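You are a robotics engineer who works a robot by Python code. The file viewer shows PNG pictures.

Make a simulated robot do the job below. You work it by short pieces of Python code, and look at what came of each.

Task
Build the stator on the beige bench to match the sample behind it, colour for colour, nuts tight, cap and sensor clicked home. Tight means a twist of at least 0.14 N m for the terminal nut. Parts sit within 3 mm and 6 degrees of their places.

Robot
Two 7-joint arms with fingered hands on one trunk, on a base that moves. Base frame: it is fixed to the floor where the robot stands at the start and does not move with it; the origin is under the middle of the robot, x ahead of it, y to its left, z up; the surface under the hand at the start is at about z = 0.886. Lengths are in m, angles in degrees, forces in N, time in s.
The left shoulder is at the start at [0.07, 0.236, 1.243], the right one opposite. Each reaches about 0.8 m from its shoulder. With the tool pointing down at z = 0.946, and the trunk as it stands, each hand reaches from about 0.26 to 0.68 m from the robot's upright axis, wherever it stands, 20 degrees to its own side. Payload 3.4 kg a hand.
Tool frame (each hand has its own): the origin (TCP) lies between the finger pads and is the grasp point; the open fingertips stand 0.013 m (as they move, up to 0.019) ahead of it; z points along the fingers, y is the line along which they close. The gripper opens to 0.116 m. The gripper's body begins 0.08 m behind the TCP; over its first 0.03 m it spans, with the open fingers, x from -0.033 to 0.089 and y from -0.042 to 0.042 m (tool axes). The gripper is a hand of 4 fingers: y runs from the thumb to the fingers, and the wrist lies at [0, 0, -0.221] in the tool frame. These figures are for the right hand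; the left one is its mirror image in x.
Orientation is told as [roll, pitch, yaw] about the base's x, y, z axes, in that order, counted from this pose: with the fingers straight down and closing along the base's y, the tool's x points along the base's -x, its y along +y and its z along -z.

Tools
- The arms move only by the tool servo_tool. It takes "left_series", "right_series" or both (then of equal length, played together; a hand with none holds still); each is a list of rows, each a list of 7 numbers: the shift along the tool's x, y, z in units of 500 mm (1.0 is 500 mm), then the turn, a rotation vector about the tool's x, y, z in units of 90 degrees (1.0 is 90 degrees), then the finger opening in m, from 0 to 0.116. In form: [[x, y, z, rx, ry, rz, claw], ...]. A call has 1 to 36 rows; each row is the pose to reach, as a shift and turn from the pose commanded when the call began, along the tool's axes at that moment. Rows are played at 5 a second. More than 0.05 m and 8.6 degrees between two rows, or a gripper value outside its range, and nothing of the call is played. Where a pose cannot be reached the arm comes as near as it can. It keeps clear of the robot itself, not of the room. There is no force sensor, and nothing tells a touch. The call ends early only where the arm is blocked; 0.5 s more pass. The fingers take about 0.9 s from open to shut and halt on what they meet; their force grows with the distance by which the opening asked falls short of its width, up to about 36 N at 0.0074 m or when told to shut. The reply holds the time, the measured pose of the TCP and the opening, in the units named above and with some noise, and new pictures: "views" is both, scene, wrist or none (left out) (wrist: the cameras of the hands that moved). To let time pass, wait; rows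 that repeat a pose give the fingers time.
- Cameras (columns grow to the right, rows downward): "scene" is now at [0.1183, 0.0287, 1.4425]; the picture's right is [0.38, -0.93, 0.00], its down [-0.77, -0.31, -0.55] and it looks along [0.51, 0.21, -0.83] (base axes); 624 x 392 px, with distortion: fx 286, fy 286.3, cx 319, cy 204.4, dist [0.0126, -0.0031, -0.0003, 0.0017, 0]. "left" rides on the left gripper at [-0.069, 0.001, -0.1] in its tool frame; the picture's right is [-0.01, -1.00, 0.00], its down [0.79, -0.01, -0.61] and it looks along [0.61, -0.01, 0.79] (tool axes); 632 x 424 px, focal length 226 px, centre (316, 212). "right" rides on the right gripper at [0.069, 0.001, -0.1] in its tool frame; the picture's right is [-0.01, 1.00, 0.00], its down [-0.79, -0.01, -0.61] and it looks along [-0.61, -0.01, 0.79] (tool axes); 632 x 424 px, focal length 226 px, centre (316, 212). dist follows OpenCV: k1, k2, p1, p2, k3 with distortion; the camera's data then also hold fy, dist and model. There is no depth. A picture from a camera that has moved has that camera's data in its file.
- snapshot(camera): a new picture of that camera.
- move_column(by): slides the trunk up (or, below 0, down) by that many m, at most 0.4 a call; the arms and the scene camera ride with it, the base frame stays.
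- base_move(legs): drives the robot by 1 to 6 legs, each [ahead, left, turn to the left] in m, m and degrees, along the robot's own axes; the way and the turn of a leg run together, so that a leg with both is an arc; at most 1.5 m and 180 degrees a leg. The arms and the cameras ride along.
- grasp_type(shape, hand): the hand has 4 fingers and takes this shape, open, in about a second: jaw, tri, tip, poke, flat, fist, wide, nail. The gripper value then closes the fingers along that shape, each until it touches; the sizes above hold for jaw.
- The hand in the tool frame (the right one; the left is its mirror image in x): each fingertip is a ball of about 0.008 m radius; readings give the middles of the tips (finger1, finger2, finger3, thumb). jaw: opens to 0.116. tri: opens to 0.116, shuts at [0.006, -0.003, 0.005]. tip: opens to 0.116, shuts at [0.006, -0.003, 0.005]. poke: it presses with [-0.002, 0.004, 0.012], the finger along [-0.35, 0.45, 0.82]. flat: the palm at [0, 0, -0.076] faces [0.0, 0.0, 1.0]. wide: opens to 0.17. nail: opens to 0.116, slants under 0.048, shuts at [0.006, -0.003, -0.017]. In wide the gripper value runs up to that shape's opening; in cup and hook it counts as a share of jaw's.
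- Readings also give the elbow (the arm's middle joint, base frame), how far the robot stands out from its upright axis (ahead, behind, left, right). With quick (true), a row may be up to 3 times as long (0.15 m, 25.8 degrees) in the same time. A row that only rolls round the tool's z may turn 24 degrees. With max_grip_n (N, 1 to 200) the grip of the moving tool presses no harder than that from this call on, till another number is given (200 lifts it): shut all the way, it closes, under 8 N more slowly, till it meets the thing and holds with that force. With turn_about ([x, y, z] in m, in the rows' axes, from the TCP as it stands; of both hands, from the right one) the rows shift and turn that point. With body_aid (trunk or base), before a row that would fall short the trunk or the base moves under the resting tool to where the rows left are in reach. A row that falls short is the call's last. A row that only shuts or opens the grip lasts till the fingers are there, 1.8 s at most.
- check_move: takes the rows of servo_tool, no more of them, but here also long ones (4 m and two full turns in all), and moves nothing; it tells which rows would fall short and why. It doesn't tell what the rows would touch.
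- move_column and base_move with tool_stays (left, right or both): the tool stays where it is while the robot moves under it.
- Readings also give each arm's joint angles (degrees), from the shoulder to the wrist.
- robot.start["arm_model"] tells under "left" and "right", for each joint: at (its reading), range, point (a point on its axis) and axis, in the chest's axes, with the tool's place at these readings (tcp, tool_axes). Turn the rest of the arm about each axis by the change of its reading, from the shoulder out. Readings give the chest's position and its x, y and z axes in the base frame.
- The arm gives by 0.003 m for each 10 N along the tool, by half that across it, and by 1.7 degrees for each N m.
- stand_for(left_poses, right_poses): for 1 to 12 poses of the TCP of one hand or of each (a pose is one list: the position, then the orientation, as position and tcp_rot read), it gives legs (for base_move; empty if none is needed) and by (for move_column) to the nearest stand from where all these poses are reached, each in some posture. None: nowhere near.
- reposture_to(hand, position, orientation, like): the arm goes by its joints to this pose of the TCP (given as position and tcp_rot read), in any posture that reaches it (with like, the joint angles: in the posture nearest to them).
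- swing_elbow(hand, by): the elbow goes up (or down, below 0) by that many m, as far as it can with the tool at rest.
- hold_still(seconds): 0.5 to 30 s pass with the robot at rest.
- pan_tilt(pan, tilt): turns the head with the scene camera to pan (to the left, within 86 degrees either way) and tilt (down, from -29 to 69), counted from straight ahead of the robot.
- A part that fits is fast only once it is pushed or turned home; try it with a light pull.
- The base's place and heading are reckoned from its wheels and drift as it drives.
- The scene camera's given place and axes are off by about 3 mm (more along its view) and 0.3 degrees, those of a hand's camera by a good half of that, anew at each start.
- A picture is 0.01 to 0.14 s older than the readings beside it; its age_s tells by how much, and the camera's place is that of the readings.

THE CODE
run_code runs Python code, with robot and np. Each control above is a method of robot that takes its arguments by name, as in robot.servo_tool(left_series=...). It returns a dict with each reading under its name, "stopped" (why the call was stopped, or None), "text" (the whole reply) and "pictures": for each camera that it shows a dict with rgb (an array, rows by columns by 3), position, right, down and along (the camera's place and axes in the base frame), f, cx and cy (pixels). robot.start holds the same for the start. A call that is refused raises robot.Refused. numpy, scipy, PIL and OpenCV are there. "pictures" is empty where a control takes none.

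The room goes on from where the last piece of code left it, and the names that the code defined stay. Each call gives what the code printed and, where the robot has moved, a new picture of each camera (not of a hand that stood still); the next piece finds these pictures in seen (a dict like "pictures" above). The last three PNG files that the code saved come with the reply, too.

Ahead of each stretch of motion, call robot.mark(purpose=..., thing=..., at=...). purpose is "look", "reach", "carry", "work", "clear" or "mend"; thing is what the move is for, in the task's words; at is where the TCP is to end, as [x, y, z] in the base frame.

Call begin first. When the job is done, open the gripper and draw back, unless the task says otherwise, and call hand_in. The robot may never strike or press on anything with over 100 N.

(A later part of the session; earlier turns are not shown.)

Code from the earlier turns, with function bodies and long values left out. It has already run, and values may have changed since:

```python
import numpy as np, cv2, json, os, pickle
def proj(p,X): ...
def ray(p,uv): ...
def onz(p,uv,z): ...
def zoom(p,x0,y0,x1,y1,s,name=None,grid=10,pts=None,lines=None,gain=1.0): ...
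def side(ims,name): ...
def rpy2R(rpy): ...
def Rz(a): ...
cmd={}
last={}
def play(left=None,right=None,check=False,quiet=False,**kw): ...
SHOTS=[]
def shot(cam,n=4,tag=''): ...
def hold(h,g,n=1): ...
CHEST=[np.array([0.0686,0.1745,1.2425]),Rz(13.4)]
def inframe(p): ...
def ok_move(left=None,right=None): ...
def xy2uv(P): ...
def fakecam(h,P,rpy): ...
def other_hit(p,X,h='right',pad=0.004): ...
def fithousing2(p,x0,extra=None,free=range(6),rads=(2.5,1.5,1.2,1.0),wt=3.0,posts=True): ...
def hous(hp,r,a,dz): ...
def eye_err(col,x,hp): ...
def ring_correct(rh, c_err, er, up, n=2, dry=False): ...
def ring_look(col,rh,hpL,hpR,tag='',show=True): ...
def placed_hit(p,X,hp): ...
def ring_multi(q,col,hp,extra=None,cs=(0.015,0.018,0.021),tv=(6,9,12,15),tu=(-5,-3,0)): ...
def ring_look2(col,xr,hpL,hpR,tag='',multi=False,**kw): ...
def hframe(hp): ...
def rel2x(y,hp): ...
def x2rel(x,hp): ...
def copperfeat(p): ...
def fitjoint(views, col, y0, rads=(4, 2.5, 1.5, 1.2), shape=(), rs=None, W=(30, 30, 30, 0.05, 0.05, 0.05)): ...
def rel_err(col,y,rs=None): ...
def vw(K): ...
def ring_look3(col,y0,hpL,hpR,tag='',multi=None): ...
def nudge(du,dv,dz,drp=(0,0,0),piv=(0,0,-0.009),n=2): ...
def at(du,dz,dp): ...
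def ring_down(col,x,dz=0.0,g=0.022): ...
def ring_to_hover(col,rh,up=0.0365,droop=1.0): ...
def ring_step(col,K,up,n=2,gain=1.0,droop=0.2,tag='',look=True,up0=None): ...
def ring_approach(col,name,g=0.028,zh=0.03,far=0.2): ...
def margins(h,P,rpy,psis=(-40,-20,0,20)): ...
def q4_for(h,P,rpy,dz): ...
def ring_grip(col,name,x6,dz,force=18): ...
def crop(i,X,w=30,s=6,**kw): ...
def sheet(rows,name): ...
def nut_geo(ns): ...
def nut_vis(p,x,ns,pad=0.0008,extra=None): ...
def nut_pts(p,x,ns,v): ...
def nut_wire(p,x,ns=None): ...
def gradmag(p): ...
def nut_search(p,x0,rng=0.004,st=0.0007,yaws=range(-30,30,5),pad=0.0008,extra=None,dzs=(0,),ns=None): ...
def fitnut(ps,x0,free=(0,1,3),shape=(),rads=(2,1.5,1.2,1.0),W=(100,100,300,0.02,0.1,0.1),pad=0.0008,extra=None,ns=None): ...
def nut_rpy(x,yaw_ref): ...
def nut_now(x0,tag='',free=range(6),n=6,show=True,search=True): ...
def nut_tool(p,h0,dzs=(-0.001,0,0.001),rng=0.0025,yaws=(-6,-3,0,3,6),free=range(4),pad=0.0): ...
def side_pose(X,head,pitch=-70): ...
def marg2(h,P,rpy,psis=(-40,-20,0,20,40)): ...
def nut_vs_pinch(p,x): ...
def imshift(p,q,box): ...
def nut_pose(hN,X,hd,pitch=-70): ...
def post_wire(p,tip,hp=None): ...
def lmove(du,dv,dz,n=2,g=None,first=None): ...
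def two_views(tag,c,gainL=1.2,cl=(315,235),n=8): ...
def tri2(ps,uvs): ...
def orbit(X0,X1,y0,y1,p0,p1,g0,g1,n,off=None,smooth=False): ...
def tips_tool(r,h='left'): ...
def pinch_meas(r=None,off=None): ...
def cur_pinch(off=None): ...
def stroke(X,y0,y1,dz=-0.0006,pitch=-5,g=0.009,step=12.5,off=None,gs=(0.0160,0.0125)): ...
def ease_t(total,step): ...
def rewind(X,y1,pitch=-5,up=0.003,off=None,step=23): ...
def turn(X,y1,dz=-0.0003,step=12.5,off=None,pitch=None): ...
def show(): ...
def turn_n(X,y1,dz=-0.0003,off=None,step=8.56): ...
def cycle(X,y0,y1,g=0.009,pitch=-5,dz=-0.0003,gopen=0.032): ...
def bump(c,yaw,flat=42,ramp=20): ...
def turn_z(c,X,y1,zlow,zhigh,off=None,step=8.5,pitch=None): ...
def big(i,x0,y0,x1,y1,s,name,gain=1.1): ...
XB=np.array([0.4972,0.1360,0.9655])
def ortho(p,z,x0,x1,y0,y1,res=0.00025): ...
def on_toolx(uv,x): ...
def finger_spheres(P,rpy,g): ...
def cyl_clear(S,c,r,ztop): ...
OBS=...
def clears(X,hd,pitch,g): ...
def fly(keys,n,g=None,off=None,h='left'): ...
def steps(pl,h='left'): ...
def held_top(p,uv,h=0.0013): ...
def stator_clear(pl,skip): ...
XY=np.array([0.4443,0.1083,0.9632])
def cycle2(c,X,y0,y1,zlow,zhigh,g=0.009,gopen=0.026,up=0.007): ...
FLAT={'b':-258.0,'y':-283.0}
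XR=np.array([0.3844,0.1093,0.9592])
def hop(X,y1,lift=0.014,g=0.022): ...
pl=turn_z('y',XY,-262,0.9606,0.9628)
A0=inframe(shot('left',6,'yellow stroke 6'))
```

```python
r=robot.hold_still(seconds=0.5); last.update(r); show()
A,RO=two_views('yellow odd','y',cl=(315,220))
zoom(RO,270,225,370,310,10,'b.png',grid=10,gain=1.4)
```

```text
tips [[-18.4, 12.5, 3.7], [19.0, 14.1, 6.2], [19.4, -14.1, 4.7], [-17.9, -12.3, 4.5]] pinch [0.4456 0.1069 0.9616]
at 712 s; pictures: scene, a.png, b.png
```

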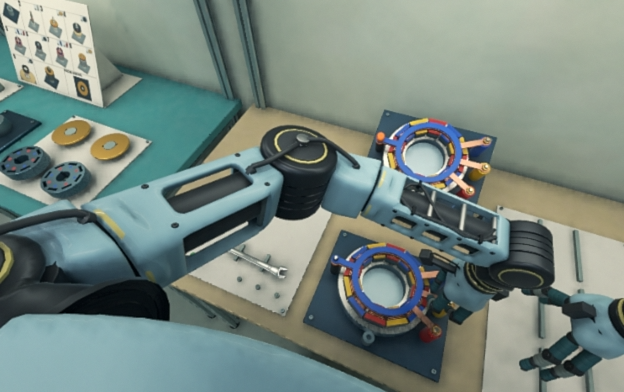

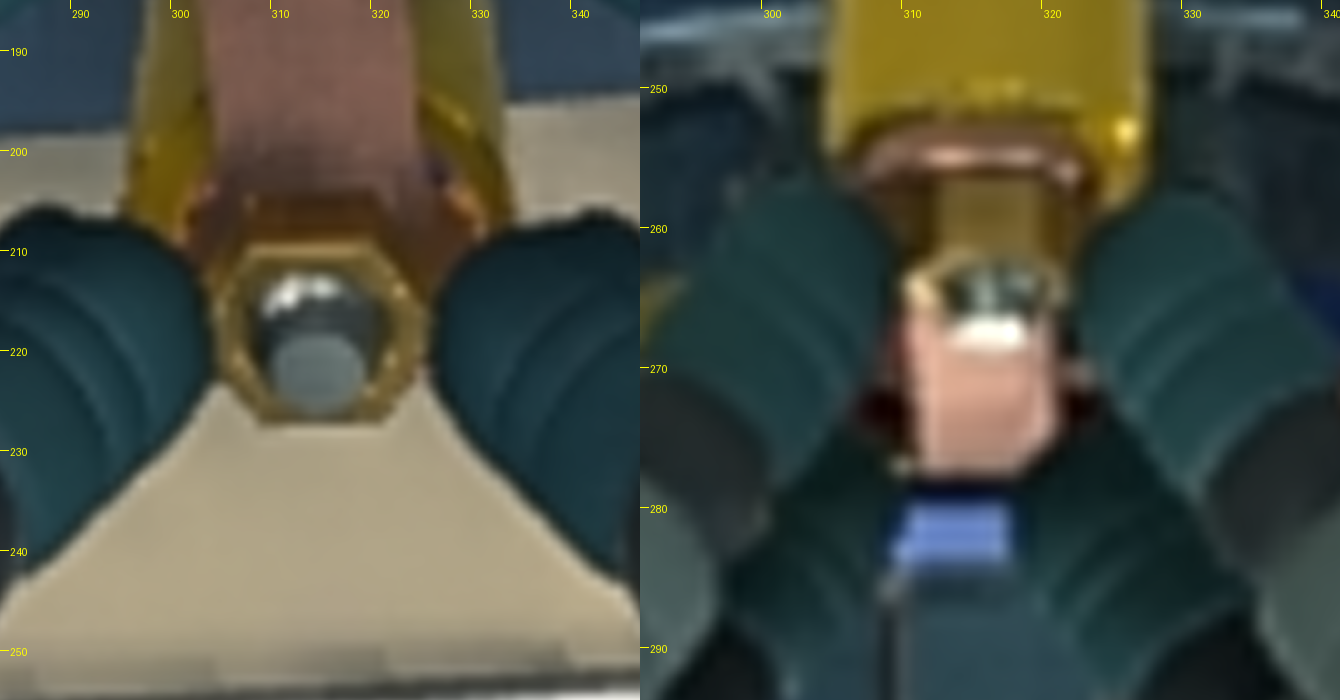

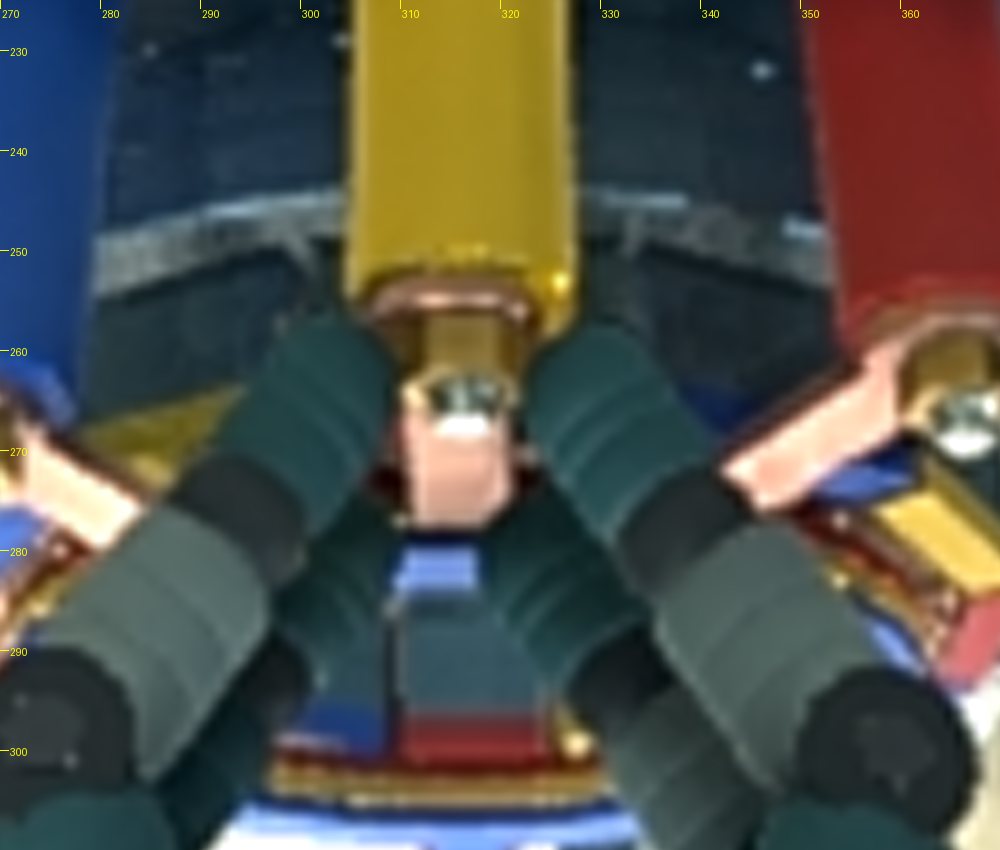

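```python
FLAT['y']=-232.0
robot.mark(purpose='reach',thing='terminal nut',at=list(np.round(side_pose(XB,-22,-5)[0],4)))
XB=np.array([0.4970,0.1362,0.9652])
hop(XB,-22,lift=0.012)
A0=inframe(shot('left',6,'blue again')); side([zoom(A0,283,185,347,255,10,grid=10,gain=1.3)],'b.png')
```

```text
(np.float64(0.0137), np.float64(23.21))
   tips [[-19.3, 18.9, 4.3], [19.0, 19.6, 3.9], [18.4, -18.5, 3.5], [-18.9, -19.6, 5.0]] pinch [0.4974 0.1362 0.9643]
at 717 s; pictures: scene, left, b.png
```

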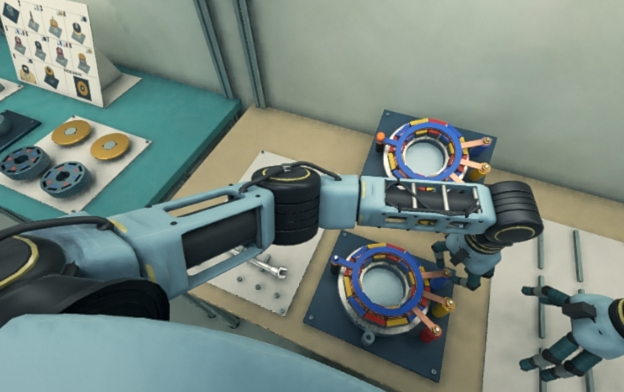

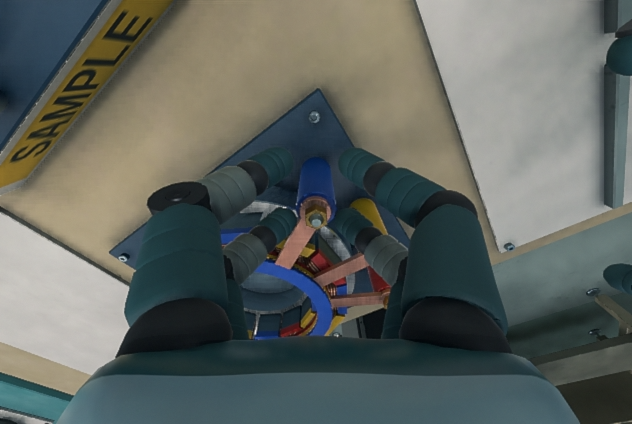

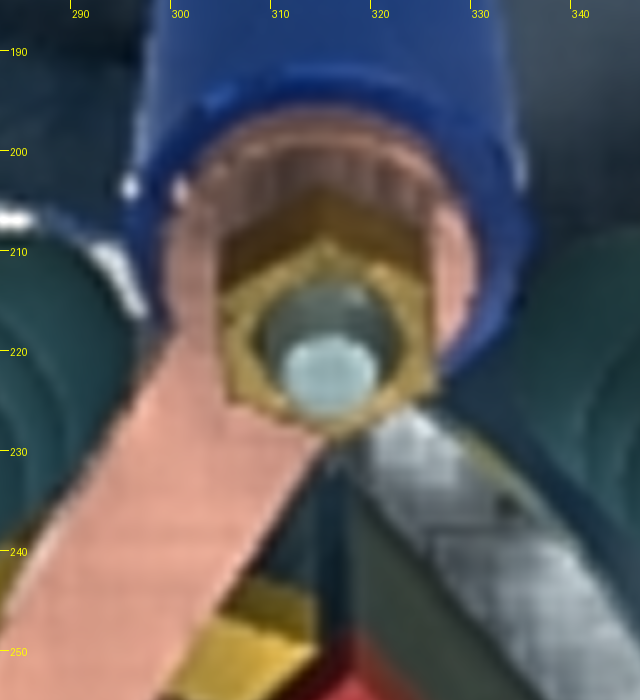

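```python
robot.mark(purpose='work',thing='terminal nut',at=list(np.round(side_pose(XB,-230,-5)[0],4)))
play(hold('left',0.008,1),max_grip_n=4,quiet=True); show()
pl=turn_z('b',XB,-60,0.9648,0.9672); ok_move(pl); play(pl); show()
A0=inframe(shot('left',6,'blue stroke 7')); side([zoom(A0,283,185,347,255,10,grid=10,gain=1.3)],'b.png')
```

```text
tips [[-19.1, 7.4, 2.3], [18.9, 12.8, 3.5], [19.4, -12.6, 3.8], [-18.4, -8.9, 3.0]] pinch [0.4977 0.1355 0.9641]
left t 719.4 pos [0.507, 0.119, 0.9706] rot [0.0, -4.9, -59.9] gap 0.008 | cmd [0.5066 0.1202 0.9715] [  0.  -5. -60.] q [62.6, -12.2, -83.6, 63.9, 60.5, -83.7, 91.4] chestz 1.3311  
   tips [[-19.3, 11.9, 4.6], [19.8, 14.2, 5.2], [18.8, -13.1, 5.1], [-18.2, -12.4, 4.8]] pinch [0.4974 0.135  0.964 ]
at 719 s; pictures: scene, left, b.png
```

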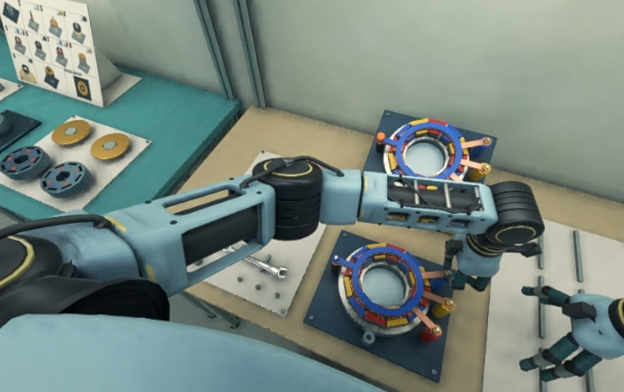

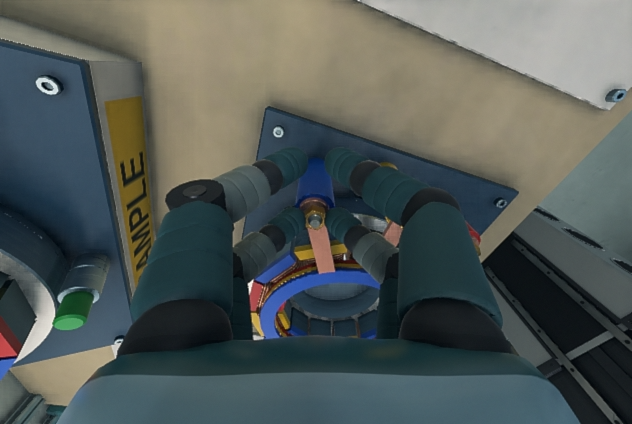

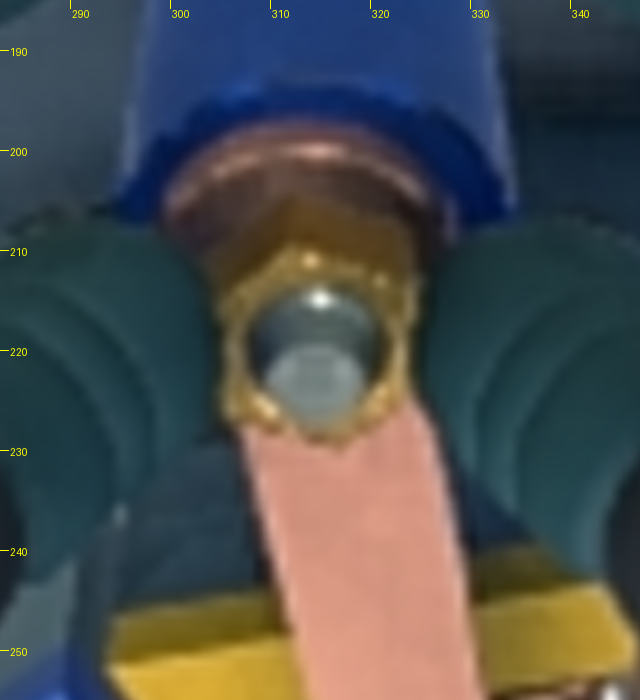

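```python
pl=turn_z('b',XB,-232,0.9648,0.9671); ok_move(pl); play(pl); show()
A0=inframe(shot('left',6,'blue stroke 7b')); side([zoom(A0,283,185,347,255,10,grid=10,gain=1.3)],'b.png')
```

```text
left t 724.5 pos [0.4848, 0.1502, 0.9731] rot [0.0, -5.0, 128.1] gap 0.0079 | cmd [0.4853 0.1507 0.9715] [   0.   -5. -232.] q [72.2, -12.2, -95.9, 63.7, 76.1, -85.3, -77.4] chestz 1.333  
   tips [[-19.3, 11.9, 4.6], [18.8, 13.0, 5.2], [19.1, -15.2, 6.8], [-18.2, -12.4, 4.8]] pinch [0.4966 0.1357 0.9664]
at 724 s; pictures: scene, left, b.png
```

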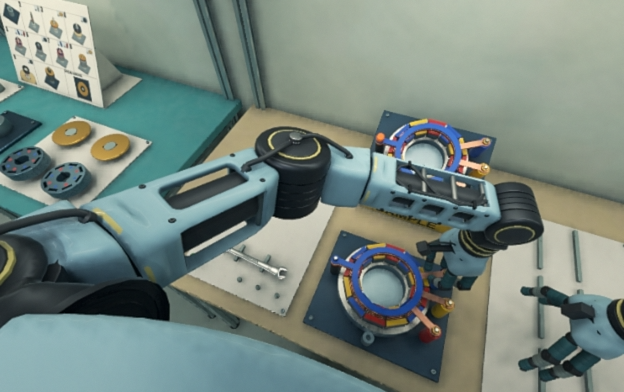

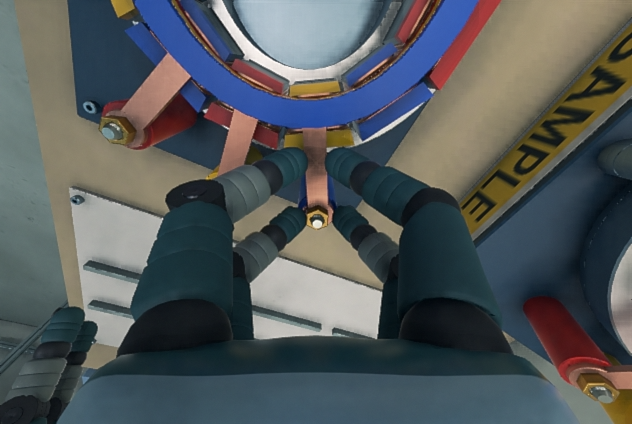

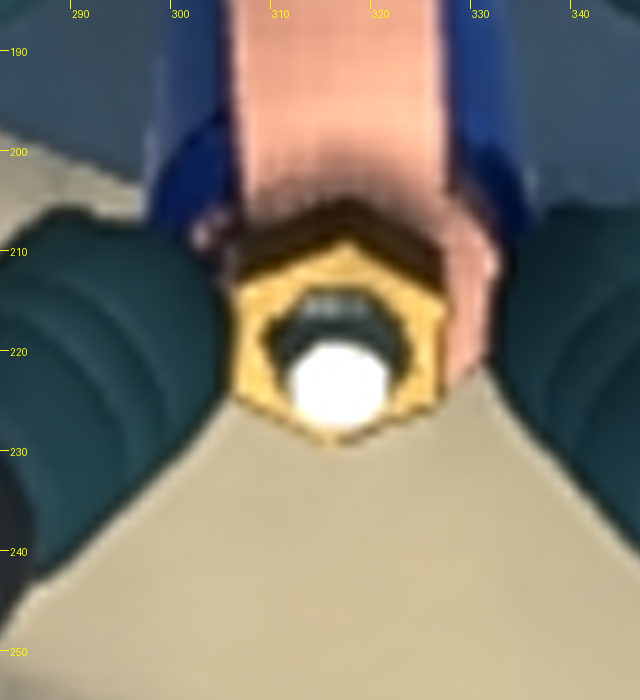

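```python
FLAT['b']=-235.0
tag={SHOTS[i].get('tag'):i for i in range(len(SHOTS))}
ii=[tag['n2 up'],tag['n3 up'],tag['hover n2'],3,188,tag['low n3']]
ims=[]
for i in ii:
    p=SHOTS[i]; uv=proj(p,np.array([0.3135,0.429,0.899]))[0]; d=np.linalg.norm(np.array(p['position'])-[0.3135,0.429,0.899]); print(i,p.get('tag'),np.round(p['position'],3),uv.round(1),round(d,3))
    w=32; ims.append(zoom(p,round(uv[0])-w,round(uv[1])-w,round(uv[0])+w,round(uv[1])+w,7,grid=10,gain=0.95))
side(ims[:3],'a.png'); side(ims[3:],'b.png')
```

```text
264 n2 up [0.27  0.461 1.103] [281.4 293.8] 0.211
286 n3 up [0.282 0.508 1.11 ] [290.5 256.2] 0.228
255 hover n2 [0.228 0.484 1.038] [260.3 207.6] 0.173
3  [0.392 0.417 1.031] [441.7 121. ] 0.154
188 side low n1 b [0.407 0.564 1.011] [477.9 158.3] 0.199
283 low n3 [0.229 0.642 1.011] [255.5  77.7] 0.255
at 724 s; pictures: a.png, b.png
```

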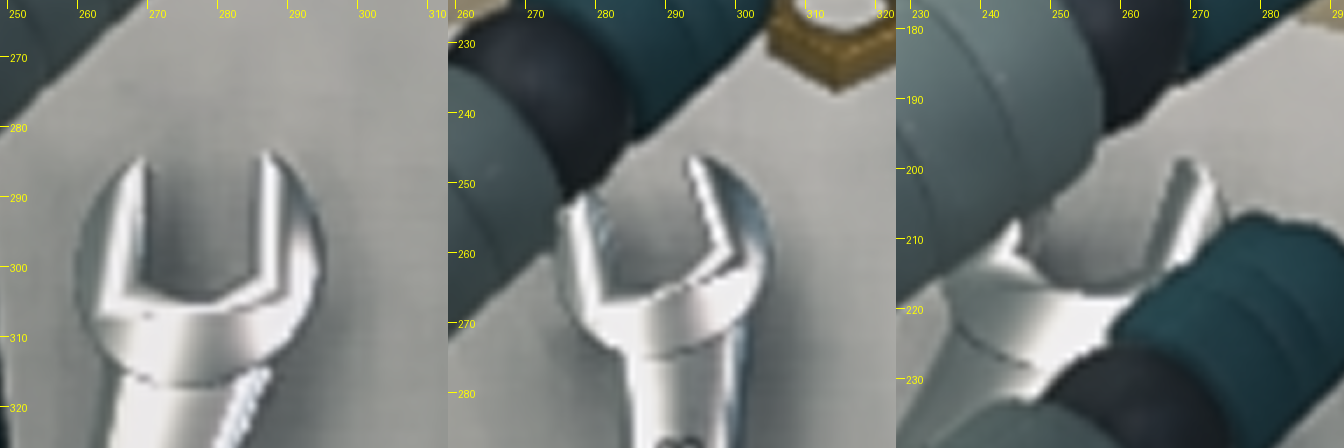

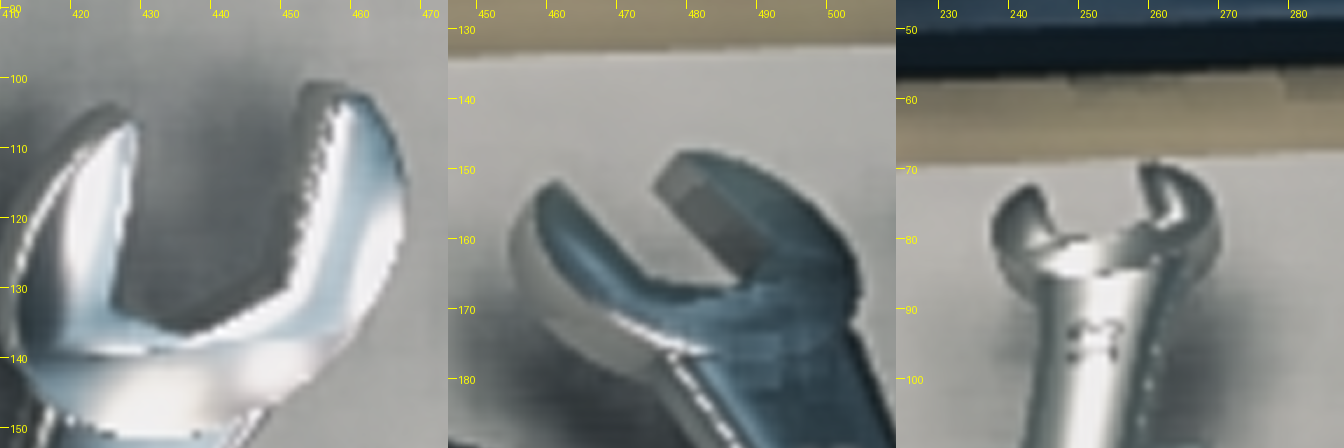

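```python
I=[264,286,3,188,283]
TL=tri2([SHOTS[i] for i in I],[(268.8,284.6),(277.5,251.5),(428.7,106),(461,151.8),(243.2,72.2)])
TR=tri2([SHOTS[i] for i in I],[(287,283.6),(293.8,246),(458,102),(481,147.8),(259.7,69)])
print(TL,TR,np.linalg.norm(TL-TR),np.degrees(np.arctan2(*(TL-TR)[[1,0]]))-90)
for i in I: print(i,proj(SHOTS[i],TL).round(1),proj(SHOTS[i],TR).round(1))
p=SHOTS[188]; zt=(TL[2]+TR[2])/2
t=np.ravel(onz(p,(481,147.8),zt)); print([ (round(dz*1000,1),proj(p,t-[0,0,dz]).round(1).tolist()) for dz in (0.004,0.005,0.006,0.007)])
for i,pts in ((3,[(428.7,106),(458,102),(425.5,133),(451.5,130.5),(436.5,137)]),(264,[(268.8,284.6),(287,283.6),(269,303),(286.3,302),(277.5,305.3)])):
    Q=np.array([np.ravel(onz(SHOTS[i],uv,zt)) for uv in pts]); print(i,Q[:,:2].round(4).tolist())
    print('  flats dir',[round(float(np.degrees(np.arctan2(*(Q[a]-Q[b])[[1,0]]))),1) for a,b in((0,2),(1,3))],'gap',np.linalg.norm(Q[0]-Q[1]).round(4),np.linalg.norm(Q[2]-Q[3]).round(4),'depth',np.linalg.norm((Q[0]+Q[1])/2-Q[4]).round(4))
for c,X,hs in (('r',XR,(-104,-130,-160)),('y',XY,(-67,-90,-117)),('b',XB,(-10,-40,-70,-90,-113))):
    for h in hs:
        P=np.r_[X[:2]+0.05*Rz(h)[:2,0],X[2]+0.001]; m=marg2('left',P,np.array([0,0,h-180.])); print(c,h,[(t[0],t[2]) for t in m],m[2][1])
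```

```text
[0.3263 0.426  0.9011] [0.3118 0.419  0.9013] 0.01601709812993468 -64.16566538671965
264 [[269.7 284.1]] [[287.9 283. ]]
286 [[278.1 251.2]] [[293.6 246.1]]
3 [[427.3 108.6]] [[458.5 104.9]]
188 [[460.1 150.8]] [[479.4 146.5]]
283 [[242.8  72.8]] [[259.5  70.1]]
[(4.0, [[477.6, 152.1]]), (5.0, [[476.7, 153.1]]), (6.0, [[475.9, 154.1]]), (7.0, [[475.1, 155.2]])]
3 [[0.3263, 0.4247], [0.313, 0.4179], [0.3193, 0.4373], [0.3062, 0.4313], [0.3119, 0.4372]]
  flats dir [-60.8, -63.2] gap 0.015 0.0144 depth 0.0177
264 [[0.3268, 0.4266], [0.3124, 0.4198], [0.3192, 0.44], [0.3061, 0.4338], [0.3118, 0.4389]]
  flats dir [-60.6, -65.9] gap 0.0159 0.0145 depth 0.0176
r -104 [(-40, 5), (-20, 5), (0, 2), (20, -3), (40, -10)] [76, -21, -107, 78, 79, -76, -105]
r -130 [(-40, 8), (-20, 8), (0, 4), (20, -1), (40, -8)] [76, -19, -108, 85, 78, -76, -127]
r -160 [(-40, 6), (-20, 12), (0, 9), (20, 3), (40, -5)] [77, -14, -108, 93, 76, -76, -153]
y -67 [(-40, -4), (-20, -3), (0, -4), (20, -7), (40, -12)] [75, -27, -104, 53, 83, -76, -88]
y -90 [(-40, -2), (-20, -1), (0, -3), (20, -6), (40, -12)] [75, -26, -105, 59, 83, -76, -107]
y -117 [(-40, 2), (-20, 2), (0, 1), (20, -3), (40, -10)] [76, -22, -105, 67, 81, -76, -128]
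b -10 [(-40, -3), (-20, -2), (0, -2), (20, -4), (40, -8)] [75, -25, -101, 36, 86, -76, -50]
b -40 [(-40, -8), (-20, -6), (0, -7), (20, -9), (40, -12)] [74, -30, -102, 32, 86, -76, -80]
b -70 [(-40, -6), (-20, -5), (0, -5), (20, -8), (40, -12)] [75, -28, -103, 40, 85, -76, -103]
b -90 [(-40, -3), (-20, -2), (0, -2), (20, -5), (40, -10)] [75, -25, -103, 48, 84, -76, -118]
b -113 [(-40, 1), (-20, 3), (0, 2), (20, -2), (40, -7)] [76, -21, -103, 57, 83, -76, -135]
at 724 s; pictures: none, as the robot has not moved
```

```python
vv=Rz(13.7)[:,1]
JD=-62.5; JC=np.r_[(TL[:2]+TR[:2])/2-0.0092*Rz(JD)[:2,0],0.8985]; print('jaw centre',JC)
SD=float(np.degrees(np.arctan2(*(JC[:2]-np.array([0.2815,0.5825]))[[1,0]]))); print('shank dir',SD)
PW=JC-0.05*Rz(SD)[:,0]; PW[2]=0.9025
def best(P,rp): m=marg2('left',P,np.array(rp,float)); return [(t[0],t[2]) for t in m], m[2][1]
print('pick',PW,best(PW,[0,0,SD]))
for s in (0.08,0.12):
    print('shift',s,'return',best(PW+s*vv,[0,0,SD]))
    for c,X,hs in (('r',XR,(-104,-160)),('y',XY,(-67,-117)),('b',XB,(-10,-40,-70,-113))):
        for h in hs:
            P=np.r_[X[:2]+0.05*Rz(h)[:2,0],X[2]+0.001]; print(' ',c,h,*best(P+s*vv,[0,0,h-180.]))
    print('  cap',best(np.array([0.577,0.538,0.905])+s*vv,[0,-20,-30])[0],'sensor',best(np.array([0.2215,0.613,0.92])+s*vv,[0,0,-80])[0])
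print(robot.stand_for(left_poses=[list(map(float,np.r_[XB[:2]+0.05*Rz(h)[:2,0],0.966,0,0,h+180.])) for h in (-40,-70,-110)]))
```

```text
jaw centre [0.3148 0.4307 0.8985]
shank dir -77.63235517544938
pick [0.3041 0.4795 0.9025] ([(-40, 17), (-20, 17), (0, 17), (20, 12), (40, -6)], [45, 70, -86, 127, 53, -70, 63])
shift 0.08 return ([(-40, 19), (-20, 19), (0, 19), (20, 16), (40, 4)], [-10, 75, -27, 125, 55, -70, 42])
  r -104 [(-40, 14), (-20, 22), (0, 18), (20, 12), (40, 4)] [78, -5, -108, 99, 75, -76, -100]
  r -160 [(-40, 6), (-20, 16), (0, 22), (20, 17), (40, 8)] [78, 2, -110, 111, 71, -76, -150]
  y -67 [(-40, 16), (-20, 17), (0, 16), (20, 11), (40, 4)] [77, -7, -103, 80, 79, -76, -81]
  y -117 [(-40, 15), (-20, 21), (0, 18), (20, 13), (40, 5)] [78, -5, -105, 90, 77, -76, -122]
  b -10 [(-40, 18), (-20, 21), (0, 20), (20, 17), (40, 10)] [77, -3, -100, 66, 82, -76, -42]
  b -40 [(-40, 15), (-20, 18), (0, 17), (20, 14), (40, 7)] [77, -6, -101, 66, 82, -76, -69]
  b -70 [(-40, 15), (-20, 18), (0, 17), (20, 13), (40, 6)] [77, -6, -101, 70, 81, -77, -94]
  b -113 [(-40, 16), (-20, 22), (0, 20), (20, 16), (40, 9)] [77, -3, -102, 82, 79, -77, -130]
  cap [(-40, 44), (-20, 53), (0, 62), (20, 38), (40, 12)] sensor [(-40, 17), (-20, 20), (0, 4), (20, 22), (40, 27)]
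shift 0.12 return ([(-40, 20), (-20, 23), (0, 23), (20, 23), (40, 13)], [-30, 73, -4, 121, 57, -70, 32])
  r -104 [(-40, 13), (-20, 25), (0, 27), (20, 20), (40, 10)] [78, 4, -108, 108, 72, -76, -99]
  r -160 [(-40, 5), (-20, 15), (0, 23), (20, 25), (40, 14)] [79, 10, -111, 119, 69, -76, -149]
  y -67 [(-40, 15), (-20, 26), (0, 24), (20, 19), (40, 11)] [77, 1, -103, 89, 77, -76, -79]
  y -117 [(-40, 13), (-20, 25), (0, 27), (20, 21), (40, 12)] [78, 4, -105, 99, 75, -76, -121]
  b -10 [(-40, 18), (-20, 27), (0, 29), (20, 25), (40, 16)] [77, 6, -99, 76, 80, -77, -41]
  b -40 [(-40, 18), (-20, 26), (0, 26), (20, 22), (40, 15)] [77, 3, -100, 76, 80, -77, -68]
  b -70 [(-40, 17), (-20, 26), (0, 25), (20, 21), (40, 14)] [77, 2, -101, 80, 79, -77, -93]
  b -113 [(-40, 15), (-20, 26), (0, 29), (20, 24), (40, 16)] [78, 6, -102, 90, 77, -77, -129]
  cap [(-40, 44), (-20, 53), (0, 56), (20, 41), (40, 14)] sensor [(-40, 18), (-20, 21), (0, 6), (20, 21), (40, 34)]
{'stopped': None, 'text': 'legs: [[0.075, -0.075, 0.0]]\nby: 0.0', 'legs': [[0.075, -0.075, 0.0]], 'by': 0.0, 'pictures': {}}
at 724 s; pictures: scene
```

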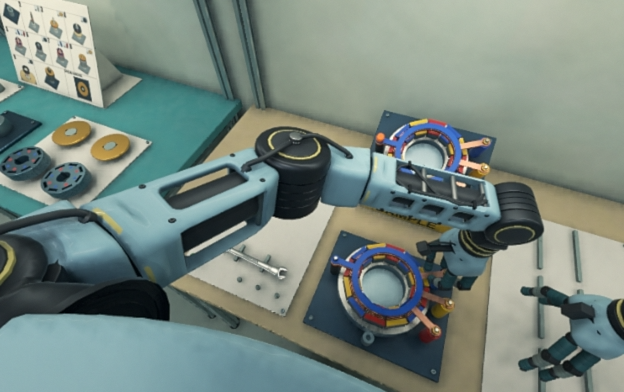

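```python
Z0=np.zeros(3)
robot.mark(purpose='clear',thing='terminal nut',at=list(np.round(cmd['left']['P']+[0,0,0.012],4)))
X0=cur_pinch(); play(orbit(X0,X0+[0,0,0.012],-232,-226,-5,-5,0.030,0.030,2),quiet=True)
PW[2]=0.903
robot.mark(purpose='reach',thing='wrench',at=list(np.round(PW,4)))
P0=cmd['left']['P']
pl=fly([(0.2,P0+[-0.01,0.02,0.03],-4,-200),(0.55,np.array([0.385,0.33,1.02]),-2,-135),(0.82,np.array([0.312,0.462,0.972]),0,-88),(1,PW+[0,0,0.03],0,SD)],20,off=Z0)
print(steps(pl)); ok_move(pl); play(pl,quick=True); show()
A=inframe(shot('left',8,'hover wrench'))
def wr_wire(p,jc,sd,jd=None):
    jd=sd+15 if jd is None else jd; J=Rz(jd); S=Rz(sd); top=jc+[0,0,0.0027]
    jaw=np.array([top+J@[a,b,0] for a,b in ((0.0092,0.0072),(-0.0052,0.0072),(-0.0084,0),(-0.0052,-0.0072),(0.0092,-0.0072))])
    sh=np.array([jc+[0,0,0.002]+S@[a,b,0] for a,b in ((-0.02,0.008),(-0.05,0.0062),(-0.12,0.0058),(-0.12,-0.0058),(-0.05,-0.0062),(-0.02,-0.008))])
    return [proj(p,jaw),proj(p,sh)]
zoom(A,215,40,415,300,4,'a.png',grid=20,gain=1.0,lines=wr_wire(A,JC,SD))
```

```text
(np.float64(0.0404), np.float64(11.53))
left t 730.9 pos [0.305, 0.4774, 0.9335] rot [-0.1, 0.1, -77.6] gap 0.03 | cmd [0.3041 0.4795 0.933 ] [  0.    0.  -77.6] q [50.6, 72.1, -88.0, 131.7, 56.3, -72.6, 63.8] chestz 1.3312  
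   tips [[-18.8, 23.1, 5.2], [18.6, 23.0, 5.5], [19.3, -22.7, 4.7], [-19.2, -23.3, 5.3]] pinch [0.3006 0.4961 0.9285]
at 731 s; pictures: scene, left, a.png
```

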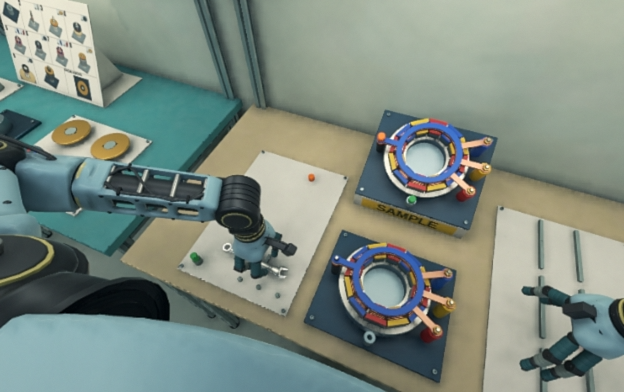

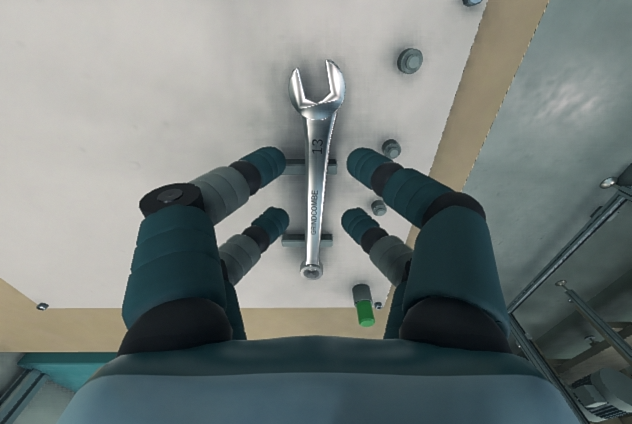

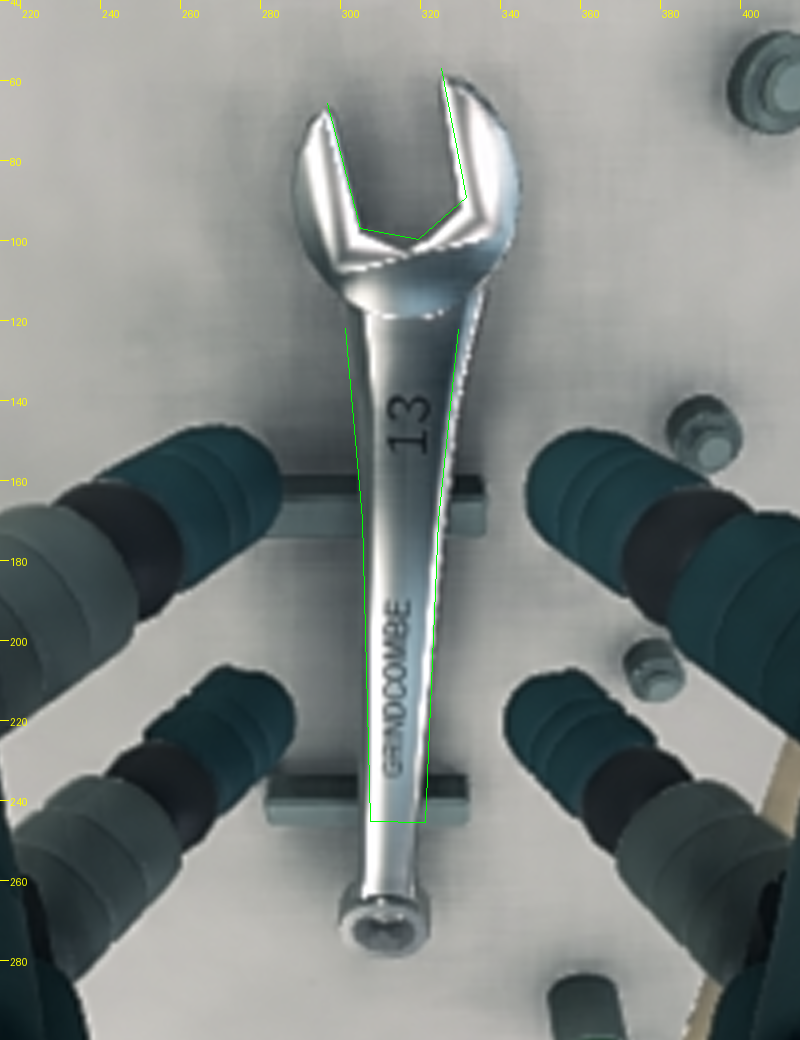

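```python
E=np.array([np.ravel(onz(A,uv,0.8995)) for uv in [(307.3,140),(331.3,140),(307.4,190),(324.2,190),(305.3,240),(319.6,240)]])
M=(E[0::2]+E[1::2])/2; print(M,np.linalg.norm(E[0::2]-E[1::2],axis=1))
SD=float(np.degrees(np.arctan2(*(M[0]-M[2])[[1,0]]))); print('shank dir',SD)
rail=np.ravel(onz(A,(333,168.5),0.896)); rail2=np.ravel(onz(A,(327,242.5),0.896)); S=Rz(SD)
print('rail s',(S.T@(rail-JC))*1000,(S.T@(rail2-JC))*1000,'shank offset',(S.T@(M[0]-JC))*1000)
Jp=np.array([np.ravel(onz(A,uv,0.9012)) for uv in [(297,67),(326,58.7),(304.6,98.3),(331.3,90.3)]]); print(Jp,np.linalg.norm(Jp[0]-Jp[1]),np.linalg.norm(Jp[2]-Jp[3]),[round(float(np.degrees(np.arctan2(*(Jp[a]-Jp[b])[[1,0]]))),1) for a,b in((0,2),(1,3))])
s_r=(S.T@(rail-M[0]))[0]; PW=M[0]+S@[s_r,0,0]; PW[2]=0.903; print(PW)
Sp=finger_spheres(PW,[0,0,SD],0.028); print({k:round(min(cyl_clear(Sp,*o) for o in OBS[k])*1000,1) for k in('peg0','peg1','peg2')})
```

```text
[[0.3059 0.46   0.8995]
 [0.3001 0.4949 0.8995]
 [0.292  0.5429 0.8995]] [0.0144 0.0117 0.0119]
shank dir -80.45732141857722
rail s [-50.3926 -14.477   -2.5   ] [-120.2411  -16.6358   -2.5   ] shank offset [-30.3731  -3.8896   1.    ]
[[0.3253 0.4262 0.9012]
 [0.3122 0.4197 0.9012]
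 [0.3189 0.4392 0.9012]
 [0.3061 0.4324 0.9012]] 0.014649688268646589 0.014569111528464792 [-63.8, -64.2]
[0.3026 0.4797 0.903 ]
{'peg0': np.float64(36.0), 'peg1': np.float64(14.5), 'peg2': np.float64(19.2)}
at 731 s; pictures: none, as the robot has not moved
```

```python
pl=fly([(0.5,PW+[0,0,0.014],0,SD),(1,PW,0,SD)],6,off=Z0); ok_move(pl); play(pl); show()
A0=inframe(shot('left',8,'around wrench'))
zoom(A0,235,40,395,260,5,'a.png',grid=20,gain=1.0)
```

```text
left t 732.7 pos [0.3027, 0.4794, 0.9033] rot [-0.2, 0.2, -80.3] gap 0.03 | cmd [0.3026 0.4797 0.903 ] [  0.    0.  -80.5] q [47.9, 69.6, -89.8, 127.4, 52.8, -69.4, 61.1] chestz 1.3312  
   tips [[-18.8, 23.1, 5.2], [18.6, 23.0, 5.5], [19.3, -22.7, 4.7], [-19.2, -23.3, 5.3]] pinch [0.2991 0.4983 0.8984]
at 733 s; pictures: scene, left, a.png
```

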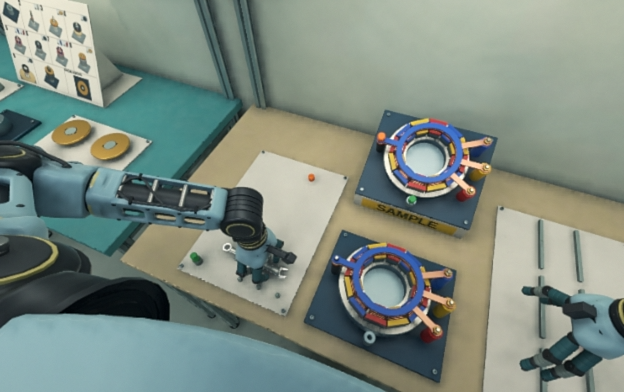

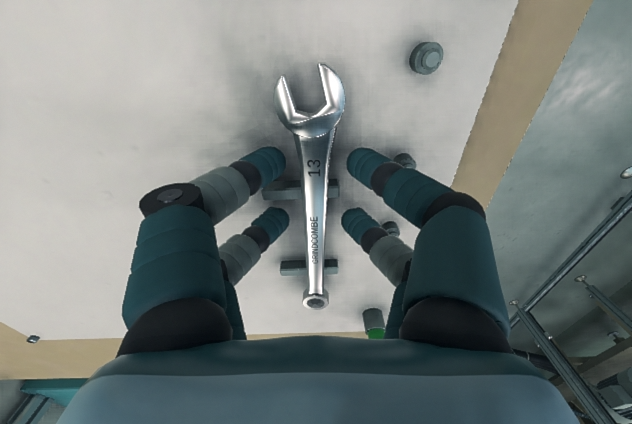

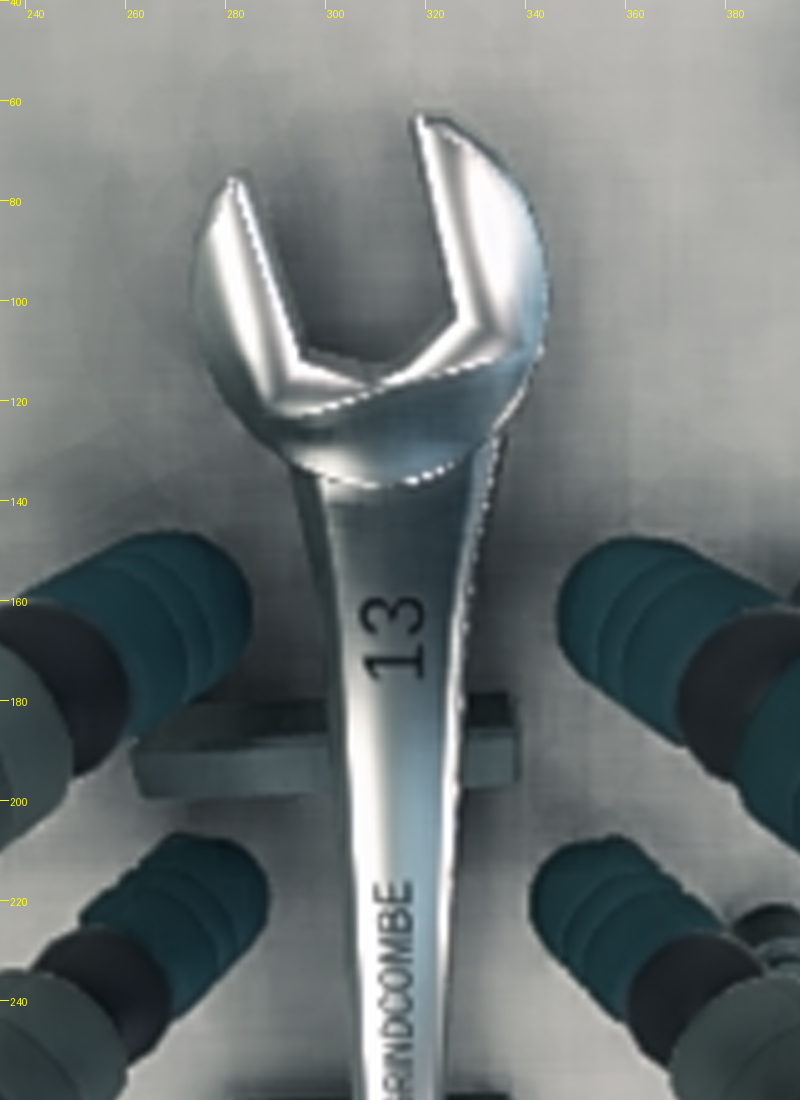

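```python
play(hold('left',0.0,2),max_grip_n=14); show()
A1=inframe(shot('left',8,'wrench gripped'))
robot.mark(purpose='carry',thing='wrench',at=[0.372,0.061,0.96])
pl=fly([(1,PW+[0,0,0.012],0,SD)],5,off=Z0); play(pl); show()
A2=inframe(shot('left',8,'wrench lifted'))
side([zoom(A1,255,40,375,320,3.6,grid=20),zoom(A2,255,40,375,320,3.6,grid=20)],'a.png')
```

```text
left t 734.4 pos [0.3023, 0.4795, 0.903] rot [-0.2, 0.2, -80.3] gap 0.0096 | cmd [0.3026 0.4797 0.903 ] [  0.    0.  -80.5] q [47.8, 69.6, -89.8, 127.4, 52.8, -69.3, 61.1] chestz 1.3312  
   tips [[-18.5, 14.0, 4.8], [18.4, 12.5, 3.8], [19.4, -13.2, 3.9], [-17.8, -12.3, 3.6]] pinch [0.2987 0.4984 0.8981]
left t 735.9 pos [0.3029, 0.4786, 0.9161] rot [-0.2, 0.2, -80.3] gap 0.0097 | cmd [0.3026 0.4797 0.915 ] [  0.    0.  -80.5] q [48.7, 70.9, -88.8, 129.4, 54.2, -70.7, 60.9] chestz 1.3312  
   tips [[-18.5, 14.0, 4.8], [18.4, 12.5, 3.8], [19.4, -13.2, 3.9], [-17.8, -12.3, 3.6]] pinch [0.2993 0.4975 0.9112]
at 736 s; pictures: scene, left, a.png
```

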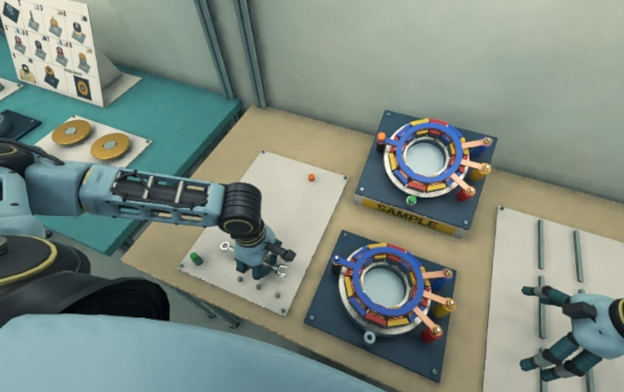

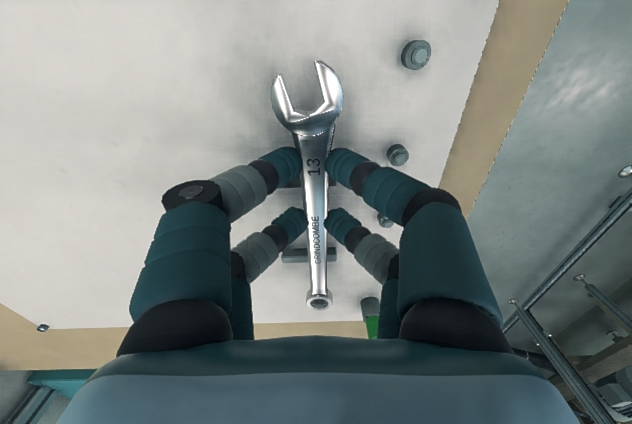

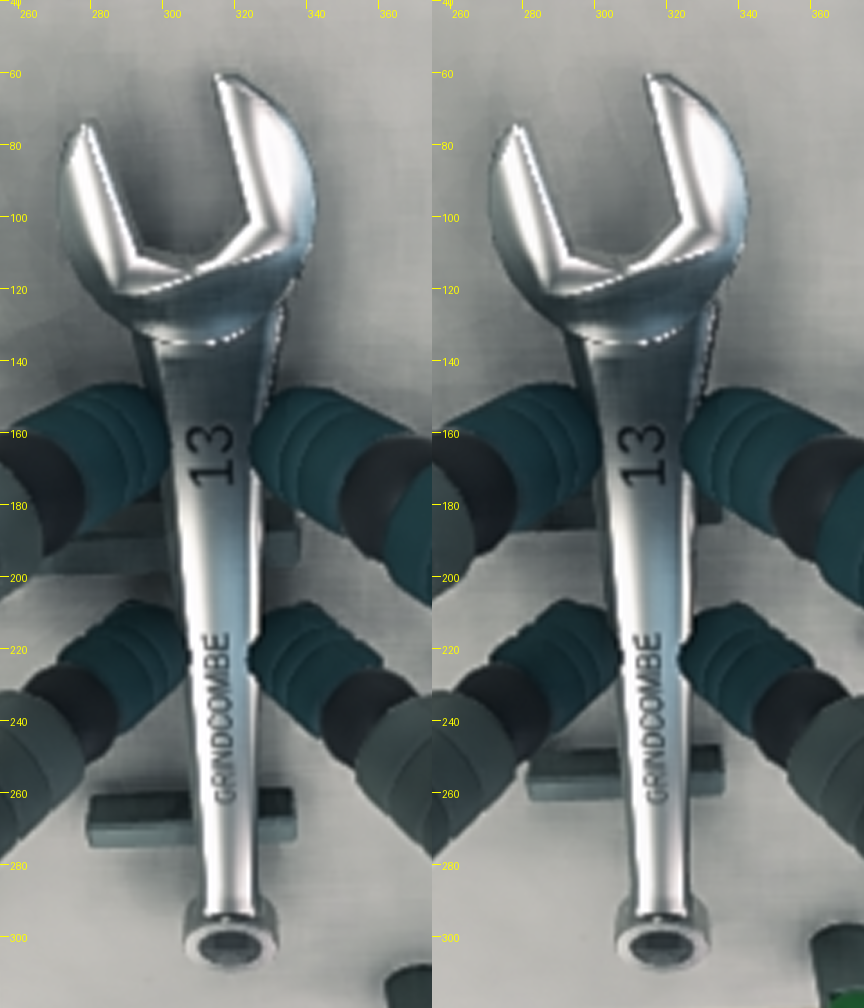

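```python
def on_toolz(p,uv,z,h='left'):
    c=p.get('cmd') if False else None
    fc=fakecam('left',np.zeros(3),np.zeros(3)); R0=rpy2R([0,0,0]); o=R0.T@np.array(fc['position']); d=R0.T@np.ravel(ray(fc,uv)); return o+d*(z-o[2])/d[2]
Jt=np.array([on_toolz(A2,uv,0.001) for uv in [(279.4,74.5),(315.2,61.2),(293.3,110.6),(324.5,101.7),(309.5,111.5)]]); print((Jt*1000).round(1))
ax=(Jt[0]+Jt[1]-Jt[2]-Jt[3]); ax/=np.linalg.norm(ax); print('gap',np.linalg.norm(Jt[0]-Jt[1]),np.linalg.norm(Jt[2]-Jt[3]),'jaw dir rel yaw',np.degrees(np.arctan2(ax[1],-ax[0])))
print('throat depth from tips',((Jt[0]+Jt[1])/2-Jt[4])@ax, 'flat length',((Jt[0]+Jt[1]-Jt[2]-Jt[3])/2)@ax)
print(type(CHEST),CHEST)
SHIFT=0.09
pre=np.array([0.371,0.040,0.99])+SHIFT*vv
pl=fly([(0.18,np.array([0.306,0.47,0.965]),0,-92),(0.55,np.array([0.335,0.32,1.01]),0,-180),(1,pre,0,-286)],30,off=Z0); print(steps(pl)); print(play(pl,check=True))
```

```text
[[-56.7  14.1   1. ]
 [-61.1   0.3   1. ]
 [-43.7   9.4   1. ]
 [-47.3  -3.6   1. ]
 [-43.4   2.6   1. ]]
gap 0.014468300973397168 0.013507780968322008 jaw dir rel yaw 17.76044464476609
throat depth from tips 0.016180951336429314 flat length 0.014114122830651426
<class 'list'> [array([0.0696, 0.1754, 1.3279]), array([[ 0.9728, -0.2317,  0.    ],
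       [ 0.2317,  0.9728,  0.    ],
       [ 0.    ,  0.    ,  1.    ]])]
(np.float64(0.0193), np.float64(10.36))
every row is in reach
left fingertips at the last pose, as now bent (base frame): [[0.342, 0.149, 0.985], [0.333, 0.112, 0.986], [0.357, 0.105, 0.986], [0.366, 0.141, 0.986]]
at 736 s; pictures: scene
```

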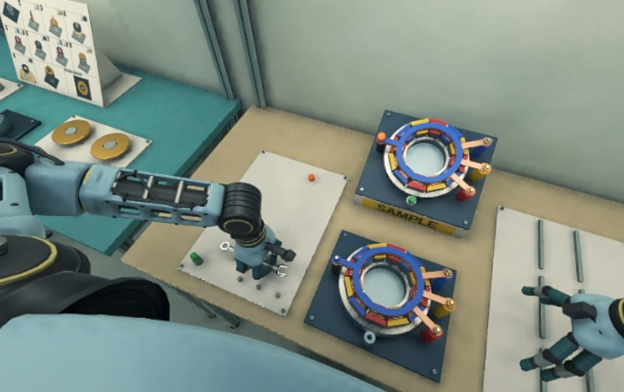

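```python
JAX=ax.copy(); JT=(Jt[0]+Jt[1])/2-0.0077*JAX; JREL=17.8; print(JT)
pl=fly([(0.18,np.array([0.306,0.47,0.965]),0,-97),(0.55,np.array([0.335,0.32,1.01]),0,-184),(1,pre,0,-286.8)],34,off=Z0); print(steps(pl)); ok_move(pl)
play(pl,quick=steps(pl)[1]>8.55); show()
b0=list(last['robot x, y, heading'])
A3=inframe(shot('left',6,'wrench carried'))
print(b0)
side([zoom(A2,255,40,375,320,3.6,grid=20),zoom(A3,255,40,375,320,3.6,grid=20)],'a.png')
```

```text
[-0.0516  0.0048  0.001 ]
(np.float64(0.0168), np.float64(8.61))
left t 743.8 pos [0.3496, 0.1273, 0.99] rot [0.0, 0.3, 73.5] gap 0.0091 | cmd [0.3497 0.1274 0.99  ] [   0.     0.  -286.8] q [74.4, -4.6, -100.7, 100.9, 72.8, -83.6, -102.0] chestz 1.3304  
   tips [[-19.6, 13.2, 4.8], [19.6, 11.2, 3.9], [19.4, -13.2, 3.9], [-19.0, -12.4, 4.9]] pinch [0.3444 0.1088 0.9851]
[0.0691, 0.1792, 13.7]
at 744 s; pictures: scene, left, a.png
```

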